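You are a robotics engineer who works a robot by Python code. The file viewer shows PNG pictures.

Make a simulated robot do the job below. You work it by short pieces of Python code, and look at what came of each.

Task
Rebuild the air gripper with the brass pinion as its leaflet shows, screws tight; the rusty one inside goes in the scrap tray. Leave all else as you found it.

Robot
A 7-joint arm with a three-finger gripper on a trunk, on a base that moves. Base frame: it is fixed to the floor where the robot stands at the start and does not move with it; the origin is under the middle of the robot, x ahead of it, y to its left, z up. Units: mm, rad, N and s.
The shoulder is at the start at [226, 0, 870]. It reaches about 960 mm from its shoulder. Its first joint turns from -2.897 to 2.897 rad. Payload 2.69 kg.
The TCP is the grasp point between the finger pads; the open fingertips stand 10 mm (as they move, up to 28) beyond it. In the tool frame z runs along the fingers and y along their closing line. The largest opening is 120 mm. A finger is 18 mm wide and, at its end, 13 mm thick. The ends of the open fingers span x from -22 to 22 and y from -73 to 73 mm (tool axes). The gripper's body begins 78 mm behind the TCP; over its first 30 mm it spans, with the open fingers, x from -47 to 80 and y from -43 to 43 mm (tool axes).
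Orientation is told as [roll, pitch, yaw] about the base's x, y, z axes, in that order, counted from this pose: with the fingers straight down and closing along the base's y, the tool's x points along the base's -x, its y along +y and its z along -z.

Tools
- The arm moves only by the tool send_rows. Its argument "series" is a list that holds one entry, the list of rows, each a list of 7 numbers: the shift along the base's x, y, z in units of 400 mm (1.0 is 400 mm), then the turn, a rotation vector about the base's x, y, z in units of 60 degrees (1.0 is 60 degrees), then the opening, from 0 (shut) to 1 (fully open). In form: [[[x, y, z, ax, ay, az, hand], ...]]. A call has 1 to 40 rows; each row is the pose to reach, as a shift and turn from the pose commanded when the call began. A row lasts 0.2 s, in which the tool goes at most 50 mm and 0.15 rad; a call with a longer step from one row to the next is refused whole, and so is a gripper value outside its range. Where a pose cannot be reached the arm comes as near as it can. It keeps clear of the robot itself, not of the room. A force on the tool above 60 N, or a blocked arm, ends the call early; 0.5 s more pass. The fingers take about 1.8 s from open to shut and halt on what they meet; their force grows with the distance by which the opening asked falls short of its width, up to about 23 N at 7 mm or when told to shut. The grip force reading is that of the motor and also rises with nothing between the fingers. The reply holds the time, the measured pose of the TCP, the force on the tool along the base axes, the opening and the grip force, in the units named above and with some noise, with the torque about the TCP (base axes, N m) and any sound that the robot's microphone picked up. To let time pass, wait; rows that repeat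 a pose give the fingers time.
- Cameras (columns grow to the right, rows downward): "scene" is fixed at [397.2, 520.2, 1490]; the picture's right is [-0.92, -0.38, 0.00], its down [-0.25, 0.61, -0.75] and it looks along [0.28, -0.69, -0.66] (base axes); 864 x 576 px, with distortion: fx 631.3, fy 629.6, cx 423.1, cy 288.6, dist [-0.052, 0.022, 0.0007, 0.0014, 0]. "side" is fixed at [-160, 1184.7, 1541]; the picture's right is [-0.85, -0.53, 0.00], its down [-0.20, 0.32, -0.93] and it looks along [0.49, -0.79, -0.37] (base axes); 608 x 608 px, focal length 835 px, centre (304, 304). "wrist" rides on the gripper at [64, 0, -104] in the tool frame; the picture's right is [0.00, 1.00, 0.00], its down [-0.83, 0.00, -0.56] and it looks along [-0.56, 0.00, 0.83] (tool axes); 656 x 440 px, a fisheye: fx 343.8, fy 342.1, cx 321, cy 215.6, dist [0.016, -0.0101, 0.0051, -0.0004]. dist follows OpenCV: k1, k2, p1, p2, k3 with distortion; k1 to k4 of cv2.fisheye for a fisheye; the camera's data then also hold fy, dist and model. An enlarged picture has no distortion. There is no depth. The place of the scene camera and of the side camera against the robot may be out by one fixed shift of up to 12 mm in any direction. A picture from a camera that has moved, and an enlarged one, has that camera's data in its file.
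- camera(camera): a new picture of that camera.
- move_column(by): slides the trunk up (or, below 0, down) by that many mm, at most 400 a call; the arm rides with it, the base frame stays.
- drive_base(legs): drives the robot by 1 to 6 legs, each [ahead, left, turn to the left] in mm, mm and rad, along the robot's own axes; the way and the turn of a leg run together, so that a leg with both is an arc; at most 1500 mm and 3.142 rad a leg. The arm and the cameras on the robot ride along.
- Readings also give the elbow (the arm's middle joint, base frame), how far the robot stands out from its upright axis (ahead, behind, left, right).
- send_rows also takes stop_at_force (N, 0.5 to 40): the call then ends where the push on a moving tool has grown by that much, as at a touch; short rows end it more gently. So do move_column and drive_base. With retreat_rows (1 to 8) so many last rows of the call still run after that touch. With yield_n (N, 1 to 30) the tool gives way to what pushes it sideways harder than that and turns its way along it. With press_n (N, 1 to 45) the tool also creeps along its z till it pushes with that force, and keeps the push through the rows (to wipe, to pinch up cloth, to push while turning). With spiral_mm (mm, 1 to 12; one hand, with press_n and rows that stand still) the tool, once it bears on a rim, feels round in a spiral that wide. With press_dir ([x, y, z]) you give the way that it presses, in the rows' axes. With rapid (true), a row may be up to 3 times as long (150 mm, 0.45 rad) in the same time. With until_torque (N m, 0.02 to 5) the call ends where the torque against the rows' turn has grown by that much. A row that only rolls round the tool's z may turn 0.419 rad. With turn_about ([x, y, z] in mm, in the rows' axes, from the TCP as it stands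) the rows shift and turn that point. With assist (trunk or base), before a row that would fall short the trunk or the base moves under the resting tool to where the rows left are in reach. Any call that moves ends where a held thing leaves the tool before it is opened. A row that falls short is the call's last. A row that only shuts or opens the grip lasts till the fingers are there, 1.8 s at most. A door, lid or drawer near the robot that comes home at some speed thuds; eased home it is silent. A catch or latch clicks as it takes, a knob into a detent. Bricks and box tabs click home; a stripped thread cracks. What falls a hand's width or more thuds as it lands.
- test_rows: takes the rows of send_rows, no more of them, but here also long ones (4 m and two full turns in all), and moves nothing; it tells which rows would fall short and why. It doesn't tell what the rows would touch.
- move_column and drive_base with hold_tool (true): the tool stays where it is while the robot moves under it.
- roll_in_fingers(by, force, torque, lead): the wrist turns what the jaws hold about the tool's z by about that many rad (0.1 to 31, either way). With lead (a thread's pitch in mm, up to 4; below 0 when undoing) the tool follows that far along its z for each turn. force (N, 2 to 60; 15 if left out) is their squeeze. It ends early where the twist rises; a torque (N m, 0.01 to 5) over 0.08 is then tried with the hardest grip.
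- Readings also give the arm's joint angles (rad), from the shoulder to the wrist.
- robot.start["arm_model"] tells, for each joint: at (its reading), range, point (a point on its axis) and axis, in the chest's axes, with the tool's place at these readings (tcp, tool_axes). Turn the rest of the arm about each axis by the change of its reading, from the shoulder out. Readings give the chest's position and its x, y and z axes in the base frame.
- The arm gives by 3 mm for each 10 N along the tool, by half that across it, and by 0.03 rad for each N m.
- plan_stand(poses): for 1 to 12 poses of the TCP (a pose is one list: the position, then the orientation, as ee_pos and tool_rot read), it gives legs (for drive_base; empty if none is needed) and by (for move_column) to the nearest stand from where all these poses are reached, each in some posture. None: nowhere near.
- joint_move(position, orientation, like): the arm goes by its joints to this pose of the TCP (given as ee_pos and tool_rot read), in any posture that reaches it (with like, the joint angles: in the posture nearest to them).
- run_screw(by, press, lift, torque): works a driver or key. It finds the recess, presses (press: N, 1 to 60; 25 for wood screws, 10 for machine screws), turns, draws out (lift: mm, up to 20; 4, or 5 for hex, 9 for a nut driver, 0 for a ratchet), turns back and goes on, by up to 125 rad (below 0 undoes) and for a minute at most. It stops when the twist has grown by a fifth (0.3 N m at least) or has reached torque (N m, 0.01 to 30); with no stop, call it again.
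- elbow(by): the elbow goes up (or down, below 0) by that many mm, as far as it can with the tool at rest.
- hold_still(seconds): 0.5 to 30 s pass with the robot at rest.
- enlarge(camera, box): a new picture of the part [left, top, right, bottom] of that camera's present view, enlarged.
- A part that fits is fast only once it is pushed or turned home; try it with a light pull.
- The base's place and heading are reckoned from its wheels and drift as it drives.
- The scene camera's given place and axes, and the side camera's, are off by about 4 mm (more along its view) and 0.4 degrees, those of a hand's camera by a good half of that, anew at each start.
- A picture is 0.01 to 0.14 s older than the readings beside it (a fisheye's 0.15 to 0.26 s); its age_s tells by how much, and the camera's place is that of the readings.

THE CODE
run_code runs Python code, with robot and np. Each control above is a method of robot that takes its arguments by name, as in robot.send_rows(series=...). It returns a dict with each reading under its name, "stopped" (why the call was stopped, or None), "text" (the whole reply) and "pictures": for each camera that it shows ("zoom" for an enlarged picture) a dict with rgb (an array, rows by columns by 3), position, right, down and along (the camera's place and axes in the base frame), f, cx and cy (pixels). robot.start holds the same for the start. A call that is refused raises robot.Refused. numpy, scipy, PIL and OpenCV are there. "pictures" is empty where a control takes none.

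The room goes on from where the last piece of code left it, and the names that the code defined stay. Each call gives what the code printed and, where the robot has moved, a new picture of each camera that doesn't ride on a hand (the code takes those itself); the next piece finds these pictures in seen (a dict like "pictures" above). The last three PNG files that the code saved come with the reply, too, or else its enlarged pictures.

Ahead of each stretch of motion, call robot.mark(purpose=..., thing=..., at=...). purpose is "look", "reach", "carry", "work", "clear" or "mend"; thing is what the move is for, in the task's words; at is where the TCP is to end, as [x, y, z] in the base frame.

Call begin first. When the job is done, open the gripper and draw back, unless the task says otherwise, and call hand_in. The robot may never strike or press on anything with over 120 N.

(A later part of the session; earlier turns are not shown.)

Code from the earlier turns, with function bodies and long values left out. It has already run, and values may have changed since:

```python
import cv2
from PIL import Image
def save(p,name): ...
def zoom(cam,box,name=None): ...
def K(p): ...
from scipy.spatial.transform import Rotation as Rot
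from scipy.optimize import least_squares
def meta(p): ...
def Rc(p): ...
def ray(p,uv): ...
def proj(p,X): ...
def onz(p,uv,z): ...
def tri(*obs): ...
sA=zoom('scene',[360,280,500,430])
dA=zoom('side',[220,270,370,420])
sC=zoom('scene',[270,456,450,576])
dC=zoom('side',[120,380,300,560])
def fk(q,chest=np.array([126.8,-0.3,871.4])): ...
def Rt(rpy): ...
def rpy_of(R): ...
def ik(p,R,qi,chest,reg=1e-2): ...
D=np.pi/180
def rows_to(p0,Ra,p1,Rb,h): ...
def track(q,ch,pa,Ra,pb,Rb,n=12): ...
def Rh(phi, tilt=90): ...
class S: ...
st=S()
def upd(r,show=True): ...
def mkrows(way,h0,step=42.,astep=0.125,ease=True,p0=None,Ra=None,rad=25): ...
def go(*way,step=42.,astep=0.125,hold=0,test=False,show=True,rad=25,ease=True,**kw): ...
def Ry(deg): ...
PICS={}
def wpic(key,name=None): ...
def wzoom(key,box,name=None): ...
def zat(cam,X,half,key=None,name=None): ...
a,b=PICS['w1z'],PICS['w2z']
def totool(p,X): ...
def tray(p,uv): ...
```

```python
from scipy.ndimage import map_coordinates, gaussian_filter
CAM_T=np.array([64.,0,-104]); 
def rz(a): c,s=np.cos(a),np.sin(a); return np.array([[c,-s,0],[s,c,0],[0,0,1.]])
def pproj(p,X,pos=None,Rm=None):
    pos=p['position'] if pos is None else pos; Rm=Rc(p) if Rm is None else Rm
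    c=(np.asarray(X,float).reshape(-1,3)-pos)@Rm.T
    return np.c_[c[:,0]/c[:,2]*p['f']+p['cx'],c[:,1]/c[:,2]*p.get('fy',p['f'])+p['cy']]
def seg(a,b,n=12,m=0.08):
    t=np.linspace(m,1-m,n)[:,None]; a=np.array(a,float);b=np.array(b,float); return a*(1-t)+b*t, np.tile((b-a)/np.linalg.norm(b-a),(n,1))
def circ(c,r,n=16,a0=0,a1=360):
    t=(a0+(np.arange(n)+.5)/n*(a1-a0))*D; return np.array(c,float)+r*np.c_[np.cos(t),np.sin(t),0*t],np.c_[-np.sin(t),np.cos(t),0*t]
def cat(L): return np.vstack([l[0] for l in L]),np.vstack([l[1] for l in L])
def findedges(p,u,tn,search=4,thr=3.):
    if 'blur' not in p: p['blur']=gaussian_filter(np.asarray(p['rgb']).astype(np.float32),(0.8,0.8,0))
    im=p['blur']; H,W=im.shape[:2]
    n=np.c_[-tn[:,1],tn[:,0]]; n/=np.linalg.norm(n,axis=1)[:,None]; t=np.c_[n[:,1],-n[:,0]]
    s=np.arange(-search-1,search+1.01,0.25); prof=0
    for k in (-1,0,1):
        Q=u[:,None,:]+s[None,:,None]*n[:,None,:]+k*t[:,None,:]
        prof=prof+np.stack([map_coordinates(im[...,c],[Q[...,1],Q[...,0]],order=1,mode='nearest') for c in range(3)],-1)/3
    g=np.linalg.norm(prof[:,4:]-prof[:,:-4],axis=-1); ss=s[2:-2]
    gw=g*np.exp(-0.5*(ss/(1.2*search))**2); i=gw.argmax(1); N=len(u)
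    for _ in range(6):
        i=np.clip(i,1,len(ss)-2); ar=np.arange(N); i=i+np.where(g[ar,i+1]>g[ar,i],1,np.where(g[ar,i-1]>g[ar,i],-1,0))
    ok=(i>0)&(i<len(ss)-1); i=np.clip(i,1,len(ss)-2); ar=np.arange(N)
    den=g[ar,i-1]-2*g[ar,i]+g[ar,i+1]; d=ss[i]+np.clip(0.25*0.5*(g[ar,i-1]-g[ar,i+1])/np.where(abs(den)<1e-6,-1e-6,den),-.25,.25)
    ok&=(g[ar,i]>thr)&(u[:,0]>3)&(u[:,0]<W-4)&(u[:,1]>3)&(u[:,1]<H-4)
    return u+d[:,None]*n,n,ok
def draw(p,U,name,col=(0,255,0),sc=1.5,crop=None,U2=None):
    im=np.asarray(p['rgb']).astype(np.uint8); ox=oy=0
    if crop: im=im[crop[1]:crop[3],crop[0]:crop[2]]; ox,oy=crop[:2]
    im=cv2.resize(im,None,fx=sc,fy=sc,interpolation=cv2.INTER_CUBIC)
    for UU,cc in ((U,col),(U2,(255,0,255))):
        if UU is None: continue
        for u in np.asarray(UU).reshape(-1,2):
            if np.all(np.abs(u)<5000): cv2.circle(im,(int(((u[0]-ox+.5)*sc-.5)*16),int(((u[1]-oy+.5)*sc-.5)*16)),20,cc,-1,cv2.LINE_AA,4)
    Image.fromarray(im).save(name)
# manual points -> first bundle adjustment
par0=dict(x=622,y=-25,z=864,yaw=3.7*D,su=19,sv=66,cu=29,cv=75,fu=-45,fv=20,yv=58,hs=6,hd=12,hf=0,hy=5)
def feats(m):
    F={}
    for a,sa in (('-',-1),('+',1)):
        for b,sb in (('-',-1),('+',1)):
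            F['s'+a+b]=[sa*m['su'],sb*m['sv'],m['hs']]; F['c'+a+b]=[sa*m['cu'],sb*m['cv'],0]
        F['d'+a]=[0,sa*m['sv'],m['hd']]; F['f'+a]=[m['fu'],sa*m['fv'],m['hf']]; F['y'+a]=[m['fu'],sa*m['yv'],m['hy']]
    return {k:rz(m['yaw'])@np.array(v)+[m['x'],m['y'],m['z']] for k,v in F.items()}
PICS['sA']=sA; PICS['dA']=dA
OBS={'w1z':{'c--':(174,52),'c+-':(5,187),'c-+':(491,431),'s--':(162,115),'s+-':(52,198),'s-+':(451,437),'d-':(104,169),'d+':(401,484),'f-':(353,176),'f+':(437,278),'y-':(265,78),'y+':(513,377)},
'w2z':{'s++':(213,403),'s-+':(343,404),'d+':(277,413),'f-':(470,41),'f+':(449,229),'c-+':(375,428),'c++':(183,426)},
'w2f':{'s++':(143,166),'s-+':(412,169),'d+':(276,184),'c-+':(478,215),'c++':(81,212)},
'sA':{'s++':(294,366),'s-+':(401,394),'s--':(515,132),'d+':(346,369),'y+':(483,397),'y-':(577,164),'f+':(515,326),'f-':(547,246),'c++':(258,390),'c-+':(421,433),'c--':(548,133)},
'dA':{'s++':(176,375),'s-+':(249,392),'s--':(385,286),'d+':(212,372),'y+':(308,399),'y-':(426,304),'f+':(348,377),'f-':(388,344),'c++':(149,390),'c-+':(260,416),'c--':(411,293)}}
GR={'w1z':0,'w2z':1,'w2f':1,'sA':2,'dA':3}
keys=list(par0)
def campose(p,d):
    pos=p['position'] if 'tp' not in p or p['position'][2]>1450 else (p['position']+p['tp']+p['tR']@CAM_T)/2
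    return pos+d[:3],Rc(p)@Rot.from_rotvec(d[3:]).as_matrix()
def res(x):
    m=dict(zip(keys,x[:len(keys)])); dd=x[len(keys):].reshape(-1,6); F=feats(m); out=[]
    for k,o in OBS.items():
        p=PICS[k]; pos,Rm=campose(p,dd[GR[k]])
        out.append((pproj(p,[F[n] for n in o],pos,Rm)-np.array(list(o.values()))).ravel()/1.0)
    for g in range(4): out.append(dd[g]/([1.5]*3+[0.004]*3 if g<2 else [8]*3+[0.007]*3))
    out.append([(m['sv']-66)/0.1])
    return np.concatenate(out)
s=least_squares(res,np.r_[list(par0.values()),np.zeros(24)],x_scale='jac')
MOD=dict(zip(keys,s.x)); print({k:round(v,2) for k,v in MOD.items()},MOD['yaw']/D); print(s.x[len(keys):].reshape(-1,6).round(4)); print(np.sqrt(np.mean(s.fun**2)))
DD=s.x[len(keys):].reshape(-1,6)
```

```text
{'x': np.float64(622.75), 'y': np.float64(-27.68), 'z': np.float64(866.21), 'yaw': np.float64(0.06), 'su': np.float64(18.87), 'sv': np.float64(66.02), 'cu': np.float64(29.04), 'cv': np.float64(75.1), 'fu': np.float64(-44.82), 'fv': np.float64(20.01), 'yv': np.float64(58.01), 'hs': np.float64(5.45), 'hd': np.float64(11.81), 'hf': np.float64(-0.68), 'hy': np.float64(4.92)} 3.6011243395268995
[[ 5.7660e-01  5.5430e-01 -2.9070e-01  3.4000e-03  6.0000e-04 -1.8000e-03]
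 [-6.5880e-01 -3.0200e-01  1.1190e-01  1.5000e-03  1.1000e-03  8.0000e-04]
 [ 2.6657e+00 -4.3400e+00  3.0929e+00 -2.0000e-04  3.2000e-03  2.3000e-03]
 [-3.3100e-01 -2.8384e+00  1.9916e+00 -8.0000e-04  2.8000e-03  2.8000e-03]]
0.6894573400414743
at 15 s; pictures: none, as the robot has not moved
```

```python
AO=np.array([622.75,-27.68,866.2]); AY=3.6*D; AR=rz(AY)
def A2W(v): return AR@np.array(v,float)+AO
def W2A(X): return AR.T@(np.array(X,float)-AO)
def fixed(p,d):
    pos,Rm=campose(p,d); q=dict(p); q['position']=pos; q['right'],q['down'],q['along']=Rm; return q
def fx(p):
    if p['position'][2]>1520: return fixed(p,DD[3])
    return fixed(p,DD[2])
a=fixed(PICS['w1z'],DD[0]); b=fixed(PICS['w2z'],DD[1]); sa=fx(sA); da=fx(dA); s2=fx(PICS['s2z'])
def tl(*o):
    X,e=tri(*o); return W2A(X).round(1),e
print('L jaw top -u+v',tl((a,(404,473)),(b,(314,376)),(sa,(391,308))))
print('L jaw top +u+v',tl((b,(237,376)),(sa,(335,297))))
print('L jaw bottom -u+v',tl((sa,(391,362)),(da,(249,384))))
print('L cap top -u+v',tl((a,(364,511)),(b,(320,317)),(sa,(414,178))),'L cap top +u+v',tl((a,(300,548)),(b,(219,317)),(sa,(358,168))))
print('L cap top -u-v',tl((a,(334,472)),(b,(323,237)),(sa,(427,150))))
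print('L cap bottom -u+v',tl((sa,(414,223)),(da,(276,274))))
print('R jaw top -u-v',tl((a,(172,221)),(sa,(480,111))),'R cap top -u+v',tl((a,(271,417)),(b,(327,85)),(sa,(448,104))))
g=fixed(PICS['w2g'],DD[1]); sc_=fx(sC); dc=fx(dC)
print('post1',tl((g,(177,248)),(sc_,(182,439)),(dc,(215,200))),'post2',tl((g,(191,412)),(dc,(114,279))))
for gu,du in [((549,108),(451,221)),((535,208),(407,260)),((523,297),(361,301)),((512,377),(313,343)),((502,449),(262,389)),((365,206),(320,233)),((362,295),(273,273)),((360,375),(223,314)),((357,447),(171,358))]:
    print('hole',tl((g,gu),(dc,du)))
print('post corners',[W2A(onz(sc_,uv,821)).round(1) for uv in [(172,412),(213,424),(192,467),(152,454)]])
print('mat corner',tl((sc_,(270,126)),(dc,(287,139))))
# fingertip
for uv,y in [((327,268),-22),((352,222),-22)]:
    o,d=ray(s2,uv); o=b['tR'].T@(o-(b['position']-b['tR']@CAM_T)); d=b['tR'].T@d
    print('thumb tip',(o+d*(y-o[1])/d[1]).round(1), (o+d*((-9 if uv[1]>250 else 9)-o[0])/d[0]).round(1))
```

```text
L jaw top -u+v (array([-9.8, 50. , 28.3]), [0.4, 0.2, 0.4])
L jaw top +u+v (array([ 9.7, 50.4, 27. ]), [0.2, 0.2])
L jaw bottom -u+v (array([-9.8, 50.2,  0.9]), [0.1, 0.1])
L cap top -u+v (array([-9.7, 25.2, 65.3]), [0.2, 0.3, 0.2]) L cap top +u+v (array([ 9.9, 25.8, 64.7]), [0.4, 0.1, 0.4])
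L cap top -u-v (array([-10.1,  11.1,  64.7]), [0.8, 0.3, 0.6])
L cap bottom -u+v (array([-11. ,  27.1,  46.7]), [0.5, 0.5])
R jaw top -u-v (array([ -9.7, -50.4,  27.6]), [0.1, 0.1]) R cap top -u+v (array([ -9.6, -11.9,  65.5]), [0.2, 0.2, 0.1])
post1 (array([ 40.3, 289.6, -45.6]), [0.8, 0.6, 1.2]) post2 (array([ 40.9, 369.2, -45.9]), [1.0, 1.0])
hole (array([-64.3, 239.8, -53.7]), [0.7, 0.7])
hole (array([-64.2, 279.9, -53.8]), [0.7, 0.7])
hole (array([-64.2, 319.9, -53.9]), [0.8, 0.8])
hole (array([-64. , 359.7, -53.6]), [0.8, 0.8])
hole (array([-64. , 400.1, -53.9]), [0.8, 0.8])
hole (array([-14.2, 279.6, -53.6]), [0.9, 0.9])
hole (array([-14.2, 319.7, -53.8]), [0.8, 0.8])
hole (array([-14.2, 359.7, -53.6]), [1.0, 1.0])
hole (array([-14. , 399.7, -53.8]), [0.8, 0.8])
post corners [array([ 44.8, 284.9, -45.2]), array([ 34.3, 284.5, -45.2]), array([ 34.4, 295.4, -45.2]), array([ 44.6, 295.6, -45.2])]
mat corner (array([ 60.9, 200.8, -60.9]), [0.2, 0.2])
thumb tip [ -7.1 -22.   25.8] [ -9.  -21.3  23.8]
thumb tip [ 11.2 -22.   26.6] [  9.  -21.1  24.3]
at 15 s; pictures: none, as the robot has not moved
```

```python
CAM_T=np.array([64.,-0.6,-104])
st.cp=b['position']-st.R@CAM_T; st.cR=Rot.from_matrix([st.R,Ry(93.6)]).mean().as_matrix(); print(st.cp)
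def go(*way,step=42.,astep=0.125,hold=0,test=False,show=True,rad=25,ease=True,**kw):
    rows=mkrows(way,st.h,step,astep,ease,p0=st.cp,Ra=st.cR,rad=rad); rows+= [rows[-1]]*hold
    if test:
        print(len(rows),robot.test_rows(series=[rows])['text']); return
    assert len(rows)<=40,len(rows)
    r=robot.send_rows(series=[rows],**kw); st.h=rows[-1][6]*120
    upd(r,False)
    if r['stopped'] or 'press_n' in kw or 'yield_n' in kw:
        st.cp=tcp_est(); st.cR=st.R.copy()
    else:
        st.cp=st.cp+np.array(rows[-1][:3])*400; st.cR=Rot.from_rotvec(np.array(rows[-1][3:6])*np.pi/3).as_matrix()@st.cR
    if show: rep()
    return r
def tcp_est():
    p=robot.camera(camera='wrist')['pictures']['wrist']; st.pc=p['position']-st.R@CAM_T
    return (st.pc+st.p)/2
def rep():
    r=st.r; tcp_est()
    print('t',r['time_s'],'cmdA',W2A(st.cp).round(1),'eeA',W2A(st.p).round(1),'camA',W2A(st.pc).round(1),'rpy',(np.array(r['tool_rot'])/D).round(2),'cmd',(rpy_of(st.cR)/D).round(2),'\n  FA',(AR.T@np.array(r.get('mean force',st.F))).round(1),'MA',(AR.T@st.M).round(2),'w',st.w,'g',r['grip_force'],'stop',r['stopped'],'|',[l for l in r['text'].split('\n') if not l.startswith(('time_s','ee_pos','tool_rot','force:','moment','gripper_width','grip_force','joint angles','elbow','trunk travel','robot x','stands out','chest','mean force','joints allow'))])
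go((A2W([0,38,75]),Ry(93.6),42),(A2W([0,38,34]),None,36),step=25,hold=2)
wpic('w3','a.png'); zat('wrist',A2W([0,20,20]),110,'w3z','b.png'); zat('scene',A2W([0,38,20]),48,'s3z','c.png')
```

```text
[614.4692081   23.06989206 974.04082469]
t 16.6 cmdA [ 0. 38. 34.] eeA [-0.  37.  33.3] camA [ 1.8 37.1 31.9] rpy [ 0.23 -0.23 93.28] cmd [ 0.   0.  93.6] 
  FA [ 0.3  0.1 -0. ] MA [-0.03  0.06  0.02] w 36.2 g 0.1 stop None | []
at 17 s; pictures: scene, side, a.png, b.png, c.png
```

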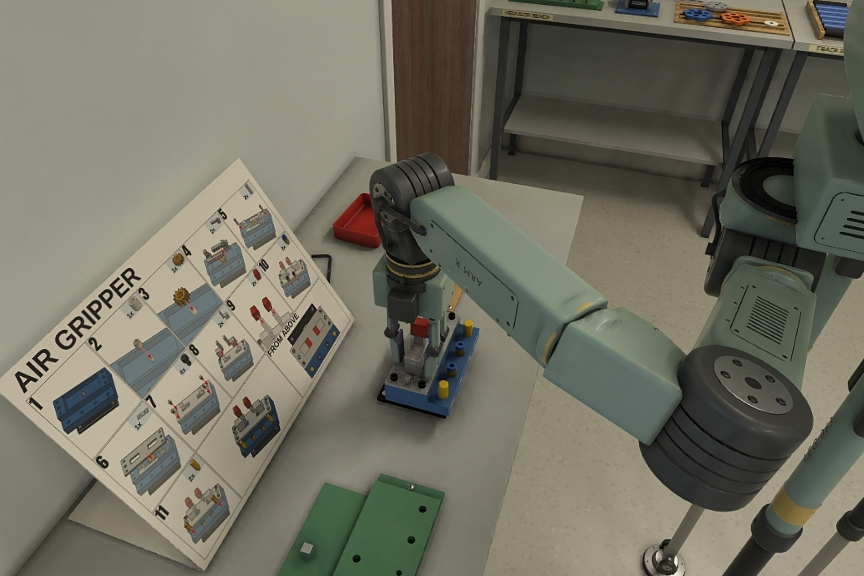

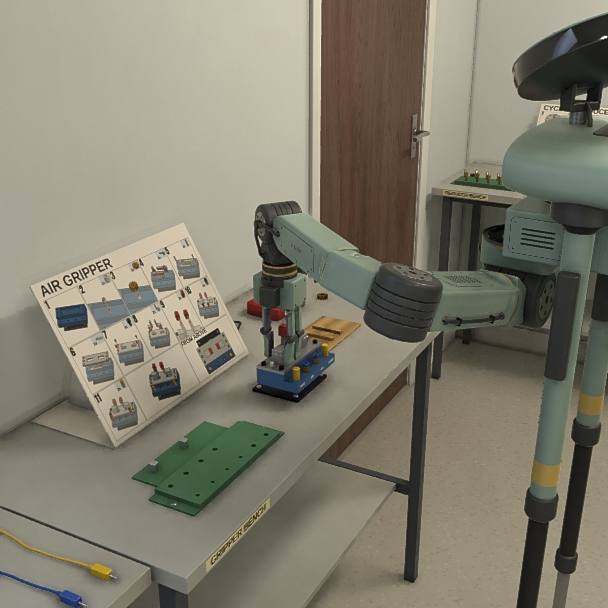

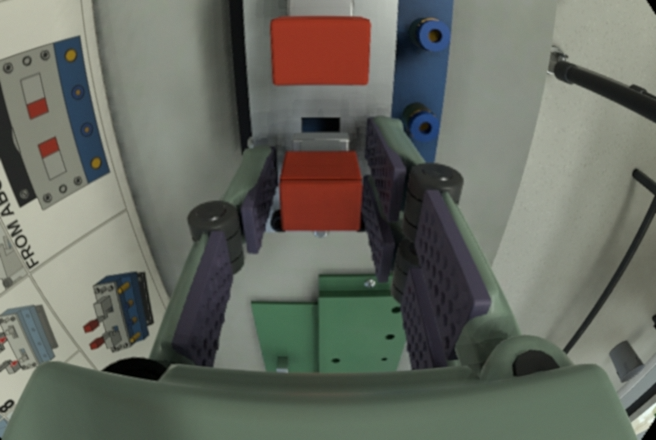

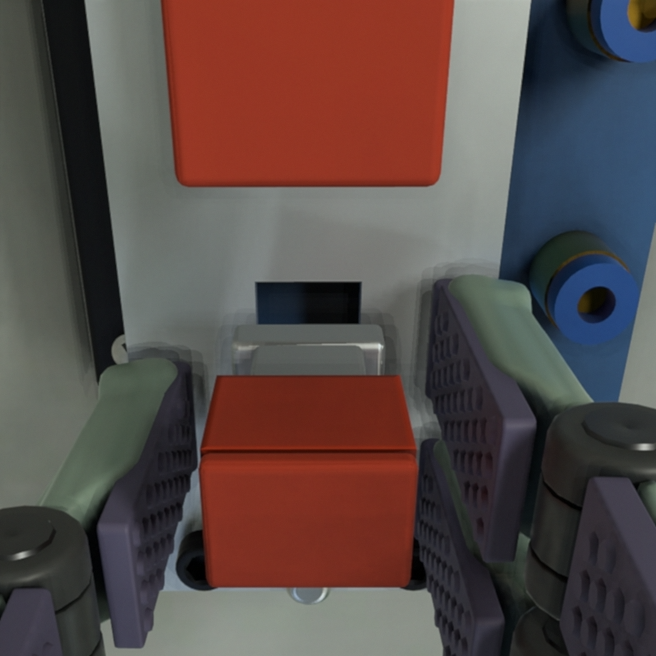

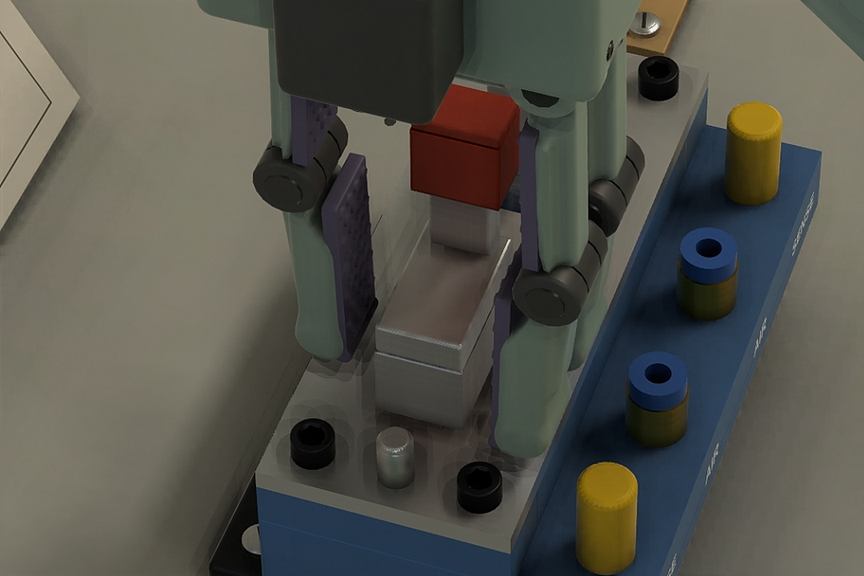

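```python
def grip(w,hold=2,**kw):
    rows=[[0,0,0,0,0,0,w/120]]*(1+hold)
    r=robot.send_rows(series=[rows],**kw); st.h=w; upd(r,False); rep(); return r
grip(0)
wpic('w4'); zat('wrist',A2W([0,20,20]),110,'w4z','b.png'); zat('scene',A2W([0,38,20]),48,'s4z','c.png')
```

```text
t 18.0 cmdA [ 0. 38. 34.] eeA [-0.  37.  33.2] camA [ 1.8 37.1 31.9] rpy [ 0.23 -0.23 93.28] cmd [ 0.   0.  93.6] 
  FA [-0.1  0.1 -0.2] MA [ 0.02 -0.    0.  ] w 20.0 g 22.7 stop None | []
at 18 s; pictures: scene, side, b.png, c.png
```

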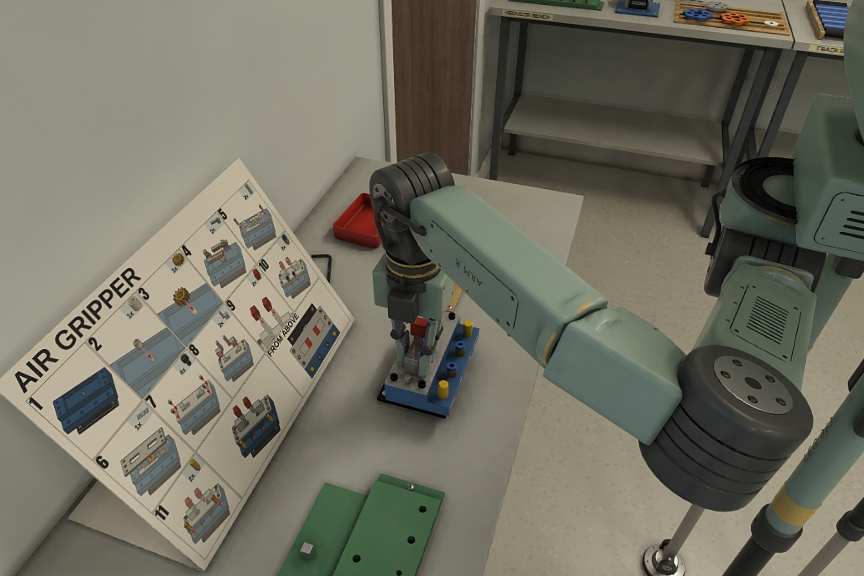

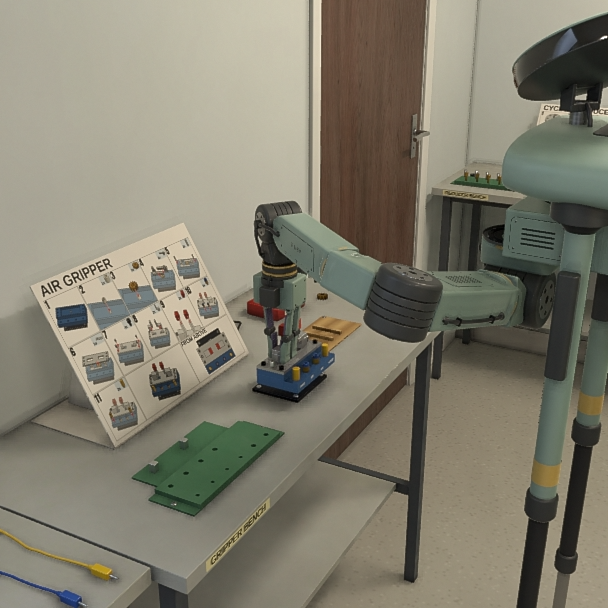

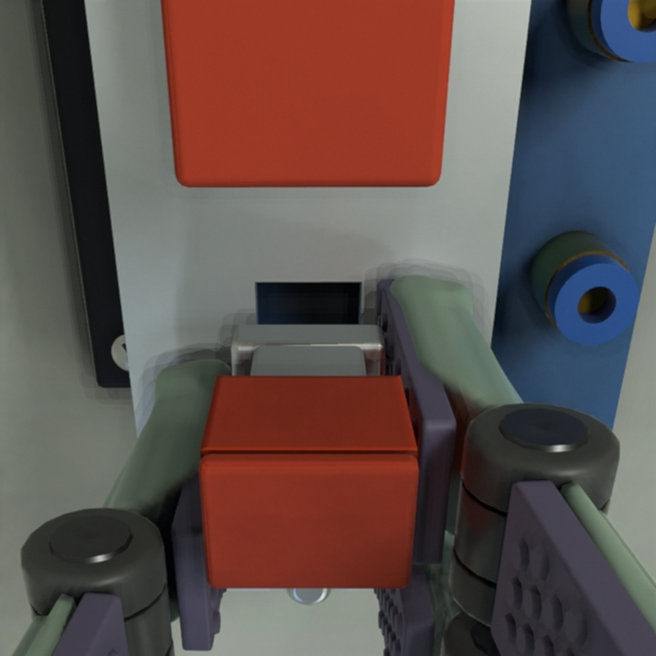

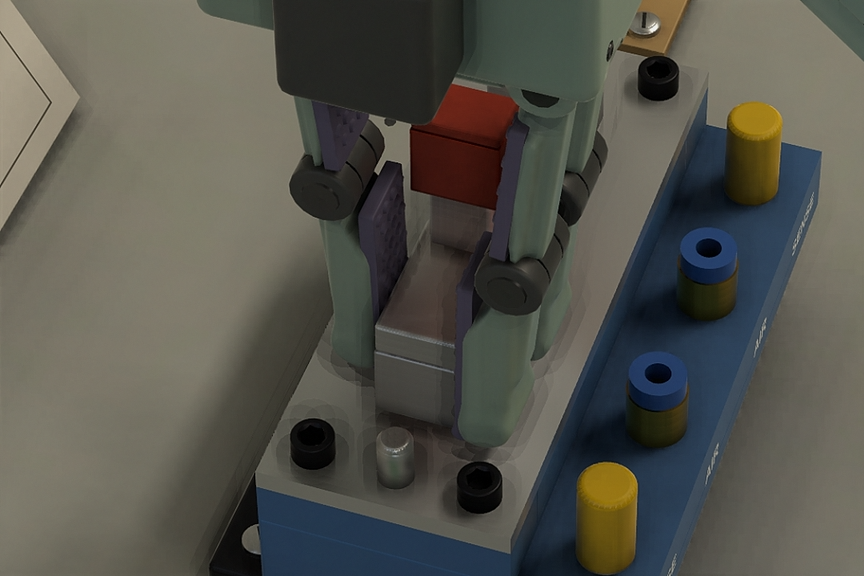

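```python
robot.mark(purpose='carry',thing='left jaw to the holder post',at=list(A2W([40,368,-27])))
go((A2W([0,38,40]),None),(A2W([0,38,70]),None),step=4,stop_at_force=25,hold=2)
wpic('w5'); zat('wrist',A2W([0,20,20]),110,'w5z','b.png'); zat('scene',A2W([0,38,25]),48,'s5z','c.png'); zat('side',A2W([0,38,30]),50,'d5z','a.png')
```

```text
t 21.0 cmdA [ 0. 38. 70.] eeA [ 1.7 37.3 70.7] camA [-0.2 37.4 68.5] rpy [ 0.29 -0.23 93.28] cmd [ 0.   0.  93.6] 
  FA [-0.4 -0.5  0. ] MA [-0.01  0.01 -0.03] w 20.0 g 23.2 stop None | []
at 21 s; pictures: scene, side, b.png, c.png, a.png
```

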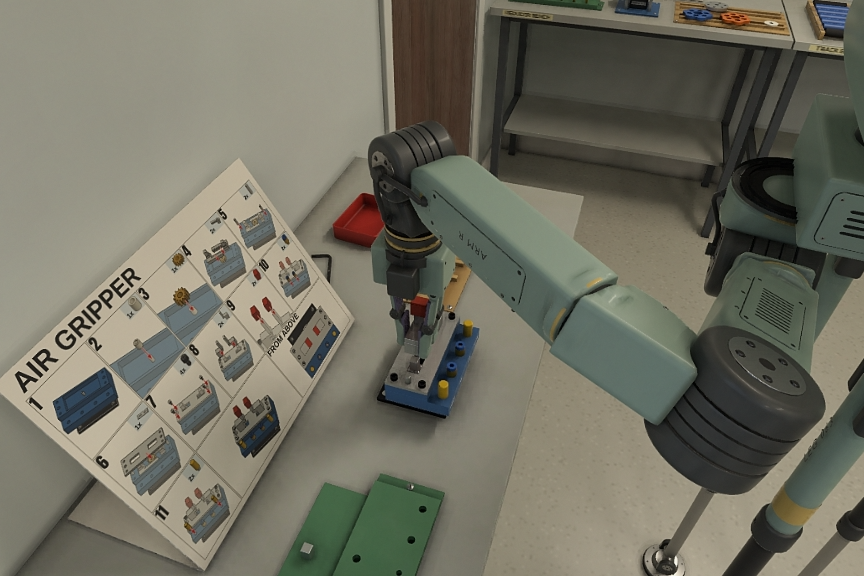

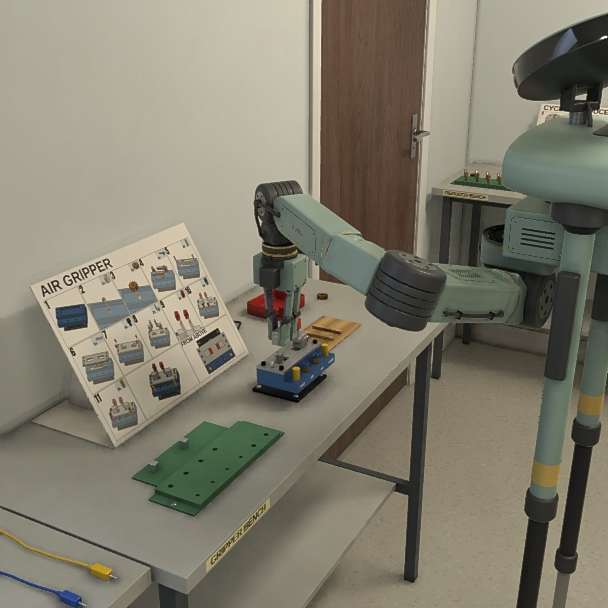

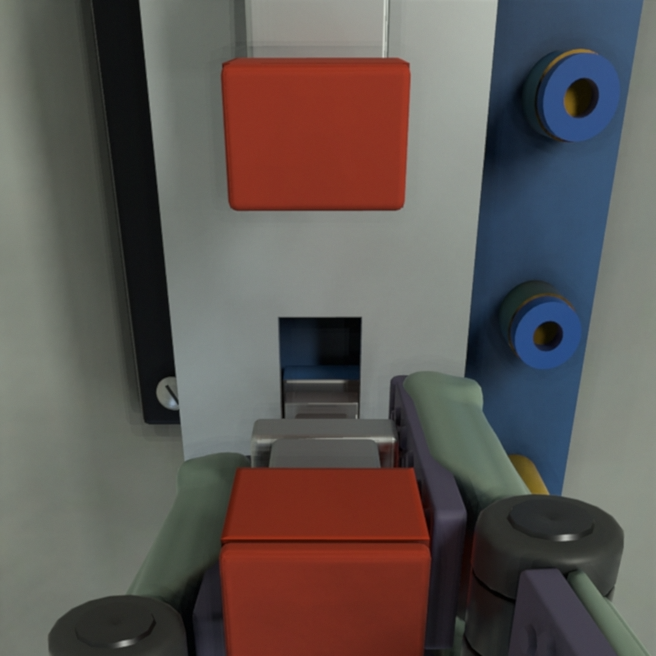

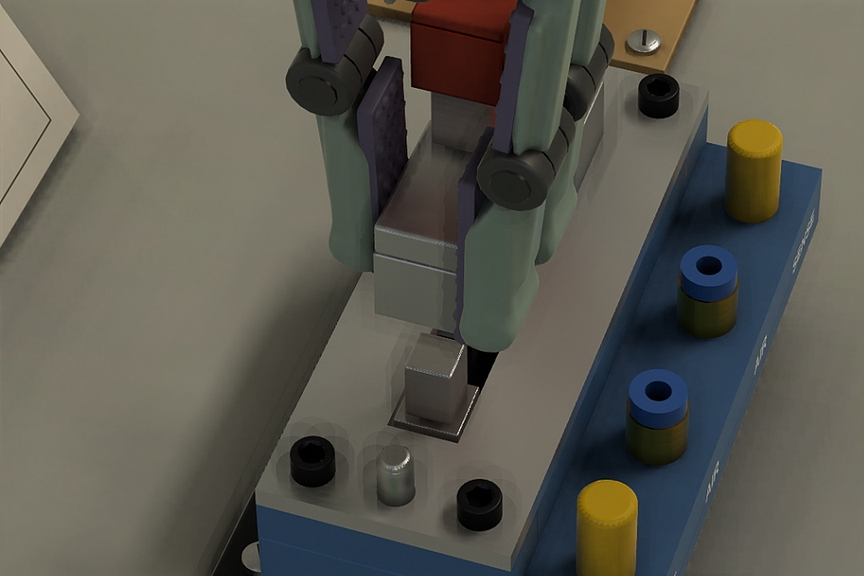

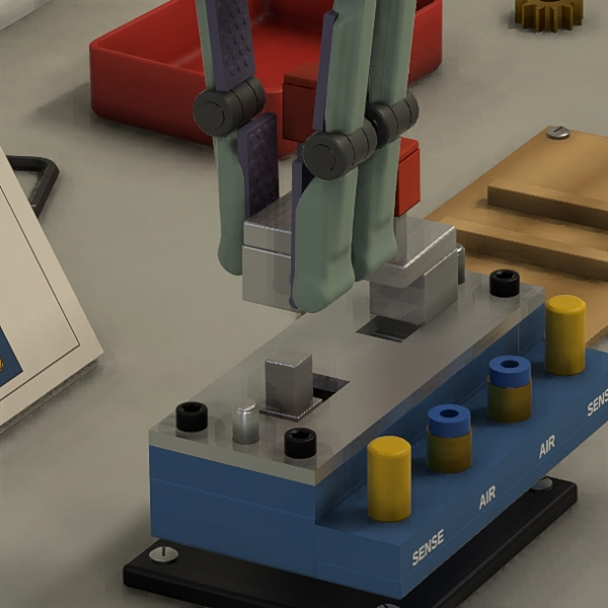

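```python
def fitmodel(pics,curves,par,free,iters=(8,4,2.5),sig=None,prior=None,show=True,groups=None):
    """pics: {key:pic}; curves(par,key)->(X,T) in base frame; par dict; free names; each group of wrist pictures has a 6-dof correction"""
    ks=list(pics); groups=groups or {k:i for i,k in enumerate(ks)}; G=max(groups.values())+1
    sig=np.array([2,2,2,.003,.003,.003]) if sig is None else np.array(sig)
    x=np.r_[[par[k] for k in free],np.zeros(6*G)]; prior=prior or {}
    def unpack(x):
        m=dict(par); m.update(zip(free,x[:len(free)])); return m,x[len(free):].reshape(-1,6)
    def cp(k,dd):
        p=pics[k]; g=groups[k]
        if g<0: return p['position'],Rc(p)
        return p['position']+dd[g][:3],Rc(p)@Rot.from_rotvec(dd[g][3:]).as_matrix()
    for sr in iters:
        m,dd=unpack(x); E={}
        for k in ks:
            X,T=curves(m,k); pos,Rm=cp(k,dd); u=pproj(pics[k],X,pos,Rm); tn=pproj(pics[k],X+0.05*T,pos,Rm)-u
            E[k]=findedges(pics[k],u,tn,sr)
        def res(x,split=False):
            m,dd=unpack(x); out=[]
            for k in ks:
                X,_=curves(m,k); e,n,ok=E[k]; out.append((((pproj(pics[k],X,*cp(k,dd))-e)*n).sum(1))[ok]/0.7)
            if split: return out
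            out.append((dd/sig).ravel()); out.append([(m[k]-v)/s_ for k,(v,s_) in prior.items()])
            return np.concatenate(out)
        s=least_squares(res,x,loss='soft_l1',f_scale=0.7,x_scale='jac'); x=s.x
    m,dd=unpack(x); out={}
    for k,r_ in zip(ks,res(x,True)):
        q=dict(pics[k]); pos,Rm=cp(k,dd); q['position']=pos; q['right'],q['down'],q['along']=Rm; q['U']=pproj(q,curves(m,k)[0]); out[k]=q
        if show: print(k,'n',len(r_),'/',len(q['U']),'med px',round(float(np.median(abs(r_)))*0.7,2),'corr',dd[groups[k]].round(4) if groups[k]>=0 else '')
    if show and free: print({k:round(float(m[k]),3) for k in free})
    return m,out
def inA(L):
    X,T=cat(L); return X@AR.T+AO,T@AR.T
dims=dict(cu=29,fu=-45,fv=20,hf=-0.7,fr=6.0,fi=2.5,slu=8.2,slv=12,hd=12,dr=3.,yv=58,hy=5)
def cur(m,k):
    L=[]
    fit=lambda s_:[circ([m['fu'],s_*m['fv'],m['hf']],m['fi'],12),circ([m['fu'],s_*m['fv'],m['hf']],m['fr'],16)]
    slot=[seg([-m['slu'],m['slv'],0],[m['slu'],m['slv'],0],8),seg([-m['slu'],m['slv'],0],[-m['slu'],m['slv']+4,0],3),seg([m['slu'],m['slv'],0],[m['slu'],m['slv']+4,0],3)]
    if k=='w2z': L=[seg([29,-25,0],[29,75,0],20),seg([-29,-25,0],[-29,75,0],20),seg([-29,75,0],[29,75,0],14),circ([0,66,m['hd']],m['dr'],8)]+fit(1)+fit(-1)+slot[:1]
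    if k=='w2f': L=[seg([29,40,0],[29,75,0],10),seg([-29,40,0],[-29,75,0],10),seg([-29,75,0],[29,75,0],14),circ([0,66,m['hd']],m['dr'],8)]
    if k=='w4z': L=[seg([29,-25,0],[29,35,0],20),seg([-29,-25,0],[-29,15,0],20)]+fit(1)+slot
    if k=='w5z': L=[seg([29,-30,0],[29,40,0],20),seg([-29,-30,0],[-29,20,0],20)]+fit(1)+fit(-1)+slot
    if k=='w1z': L=[seg([29,-75,0],[29,-30,0],10),seg([-29,-75,0],[-29,75,0],30),seg([-29,-75,0],[29,-75,0],14),seg([-29,75,0],[-8,75,0],6),circ([0,-66,m['hd']],m['dr'],8),seg([-m['slu'],m['slv'],0],[m['slu'],m['slv'],0],8)]+fit(1)+fit(-1)
    if k in('s5z','s2z'): L=[seg([-29,-75,0],[-29,75,0],30),seg([-29,75,0],[29,75,0],14),seg([29,75,0],[29,45,0],8)]+fit(1)+fit(-1)
    return inA(L)
def start(k,posA):
    p=dict(PICS[k]); p['position']=A2W(posA)+p['tR']@CAM_T; return p
print(W2A(onz(b,(247,212),866.2)),W2A(onz(b,(309,212),866.2)))
dims['slv']=W2A(onz(b,(247,212),866.2))[1]
pics={'w1z':a,'w2z':b,'w2f':fixed(PICS['w2f'],DD[1]),'w4z':start('w4z',[0,38,34]),'w5z':start('w5z',[0,38,70]),'s5z':fx(PICS['s5z'])}
dims,out=fitmodel(pics,cur,dims,['fu','fv','hf','fr','fi','slu','slv','dr','hd'],iters=(10,6,3,2),groups={'w1z':0,'w2z':1,'w2f':1,'w4z':2,'w5z':3,'s5z':4},sig=[3,3,3,.005,.005,.005])
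for k in ['w1z','w2z','w4z','w5z']:
    p=out[k]; RCT=p['tR'].T@Rc(p).T
    print(k,'tcpA',W2A(p['position']-p['tR']@CAM_T).round(2),'ee',W2A(p['tp']).round(1),'cam',W2A(PICS[k]['position']-p['tR']@CAM_T).round(1),'rot corr',Rot.from_matrix(RCT@(PICS[k]['tR'].T@Rc(PICS[k]).T).T).as_rotvec().round(4))
draw(out['w4z'],out['w4z']['U'],'a.png'); draw(out['w5z'],out['w5z']['U'],'b.png'); draw(out['s5z'],out['s5z']['U'],'c.png')
```

```text
[ 7.93219512 16.30293076  0.        ] [-8.10221359 16.17900849  0.        ]
w1z n 125 / 132 med px 0.25 corr [-4.7213e+00  8.1830e-01 -5.3913e+00 -4.1000e-03  1.8700e-02  7.0000e-04]
w2z n 126 / 126 med px 0.22 corr [ 0.4348 -0.7407 -0.5228 -0.0035 -0.0023 -0.0029]
w2f n 40 / 42 med px 0.31 corr [ 0.4348 -0.7407 -0.5228 -0.0035 -0.0023 -0.0029]
w4z n 81 / 82 med px 0.14 corr [-1.1249e+00 -7.5630e-01 -1.7361e+00 -4.0000e-04  5.6000e-03  1.4000e-03]
w5z n 110 / 110 med px 0.15 corr [-1.5635e+00 -1.7640e-01 -1.0568e+00  5.0000e-04  8.0000e-04 -7.0000e-04]
s5z n 103 / 108 med px 0.15 corr [ 3.391e-01 -4.271e-01  8.047e-01 -6.000e-04 -1.600e-03 -1.100e-03]
{'fu': -44.914, 'fv': 19.948, 'hf': -0.707, 'fr': 6.484, 'fi': 2.899, 'slu': 8.063, 'slv': 16.144, 'dr': 3.118, 'hd': 11.464}
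w1z tcpA [-73.43 -96.02 168.19] ee [-68.1 -97.6 173.9] cam [-70.2 -98.  173.8] rot corr [ 0.0155 -0.0116 -0.0011]
w2z tcpA [ -4.69  50.4  107.32] ee [ -4.8  51.  108.3] cam [ -3.4  51.9 107.2] rot corr [-0.0011 -0.0021 -0.0021]
w4z tcpA [-1.17 37.32 32.26] ee [-0.  37.  33.2] cam [ 1.8 37.1 31.9] rot corr [ 0.0056 -0.0001  0.0013]
w5z tcpA [-1.57 37.92 68.94] ee [ 1.7 37.3 70.7] cam [-0.2 37.4 68.5] rot corr [ 0.0008  0.0005 -0.0007]
at 21 s; pictures: a.png, b.png, c.png
```

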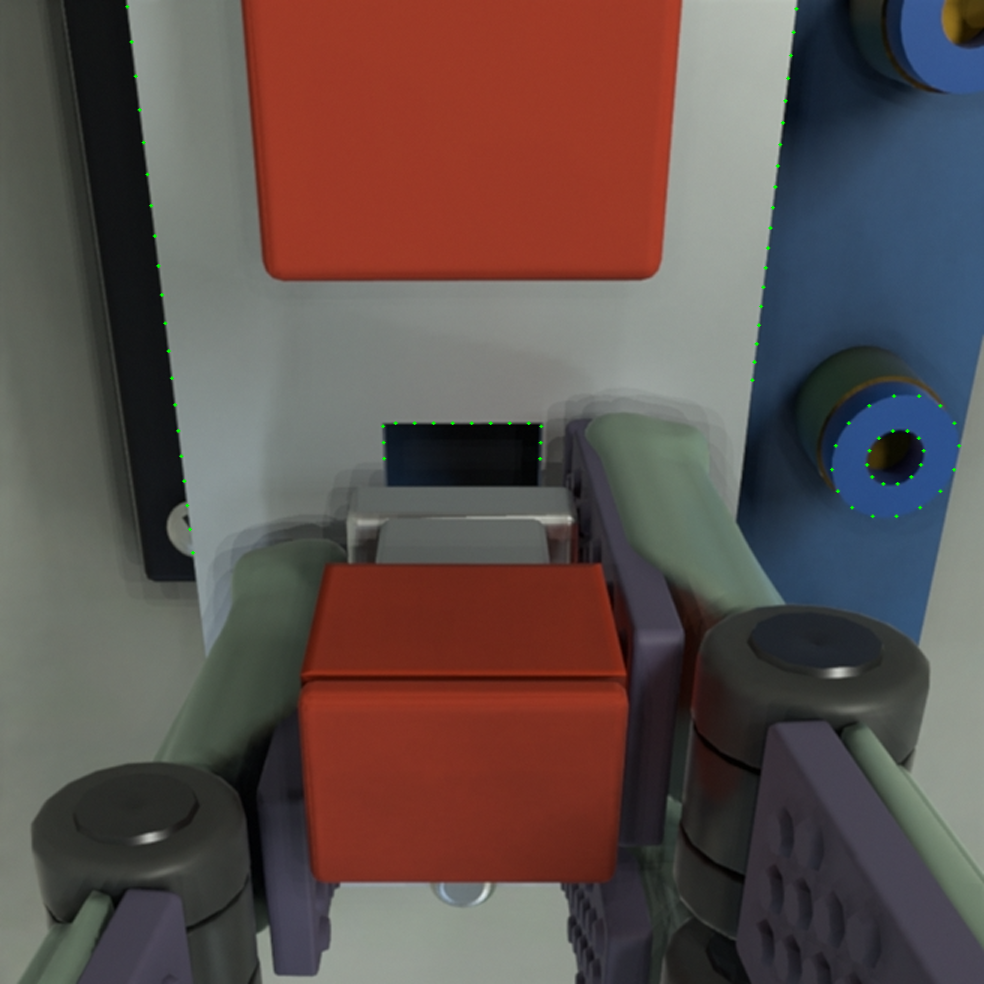

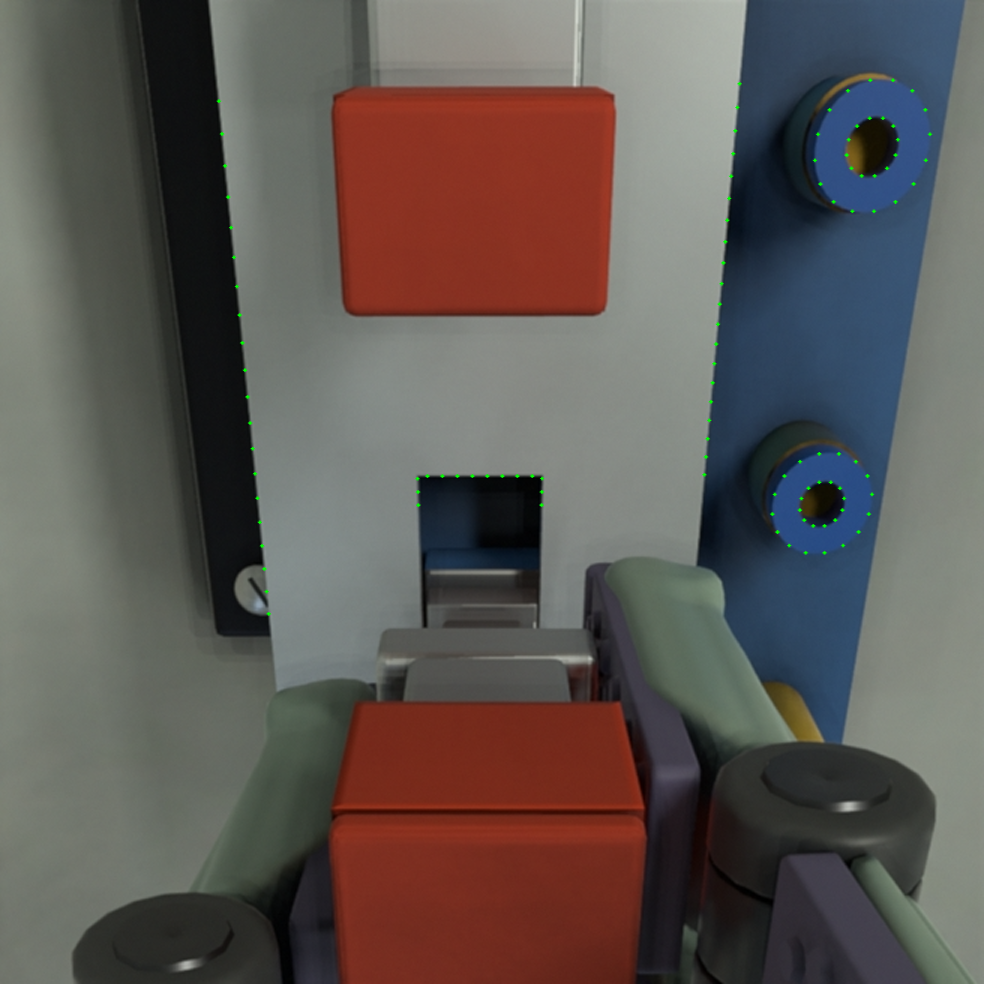

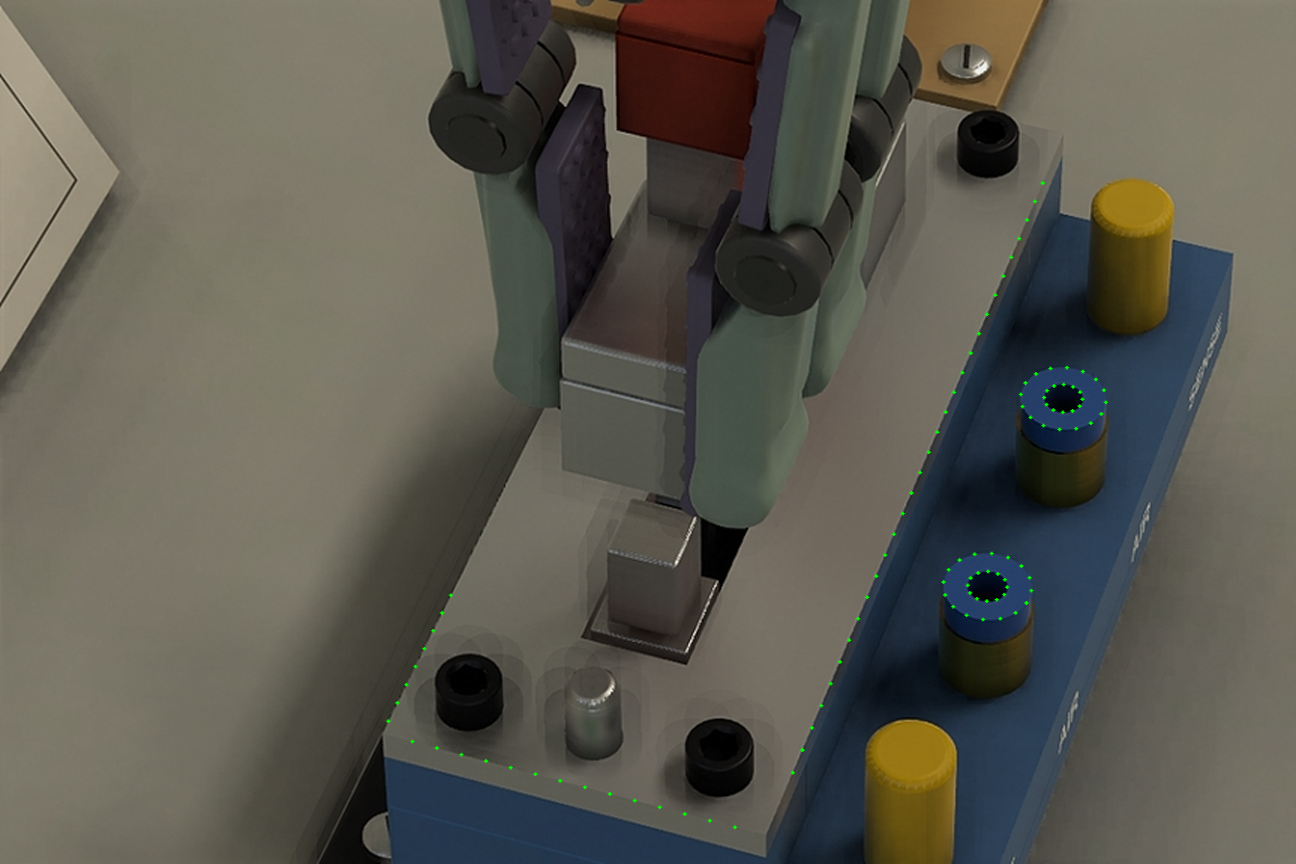

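```python
RCT0=np.mean([PICS[k]['tR'].T@Rc(PICS[k]).T for k in ['w1','w2','w3','w5']],axis=0); u_,_,v_=np.linalg.svd(RCT0); RCT0=u_@v_
def toolpose(p):
    Rtool=Rc(p).T@RCT0.T; return p['position']-Rtool@CAM_T,Rtool
for k in ['w2z','w4z','w5z']:
    t,R_=toolpose(out[k]); print(k,W2A(t).round(2),(rpy_of(R_)/D).round(2))
s5=out['s5z']; d5=fx(PICS['d5z'])
DD[2]=np.r_[s5['position']-PICS['s5z']['position'],Rot.from_matrix(Rc(PICS['s5z']).T@Rc(s5)).as_rotvec()]
print('post corner',tl((s5,(405,367)),(d5,(265,361))),tl((s5,(452,376)),(d5,(297,368))),tl((s5,(465,345)),(d5,(312,356))))
print('slot end',W2A(onz(s5,(388,424),866.2)).round(1),W2A(onz(s5,(459,442),866.2)).round(1))
OUT=dict(out)
go((A2W([5,90,72]),None),(A2W([40,368,24]),None),hold=2)
wpic('w6','a.png'); zat('wrist',A2W([15,330,-50]),115,'w6z','b.png'); zat('side',A2W([20,350,-30]),50,'d6z','c.png')
```

```text
w2z [ -5.18  50.81 107.57] [-0.26 -0.29 93.85]
w4z [-0.46 37.29 32.24] [-0.16 -0.21 93.27]
w5z [-1.18 37.62 68.77] [ 8.000e-02 -7.000e-02  9.327e+01]
post corner (array([ 4.6, 46.4, 17.2]), [0.0, 0.0]) (array([-5.6, 44.9, 16.5]), [0.0, 0.0]) (array([-5.5, 35.5, 16.6]), [0.1, 0.1])
slot end [ 8.  48.7  0. ] [-8.4 48.6  0. ]
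t 23.7 cmdA [ 40. 368.  24.] eeA [ 40.6 367.2  23.6] camA [ 40.3 367.5  22.4] rpy [ 0.29 -0.23 93.28] cmd [ 0.   0.  93.6] 
  FA [-0.3  1.1 -1. ] MA [-0.01 -0.03 -0.03] w 20.0 g 22.7 stop None | []
at 24 s; pictures: scene, side, a.png, b.png, c.png
```

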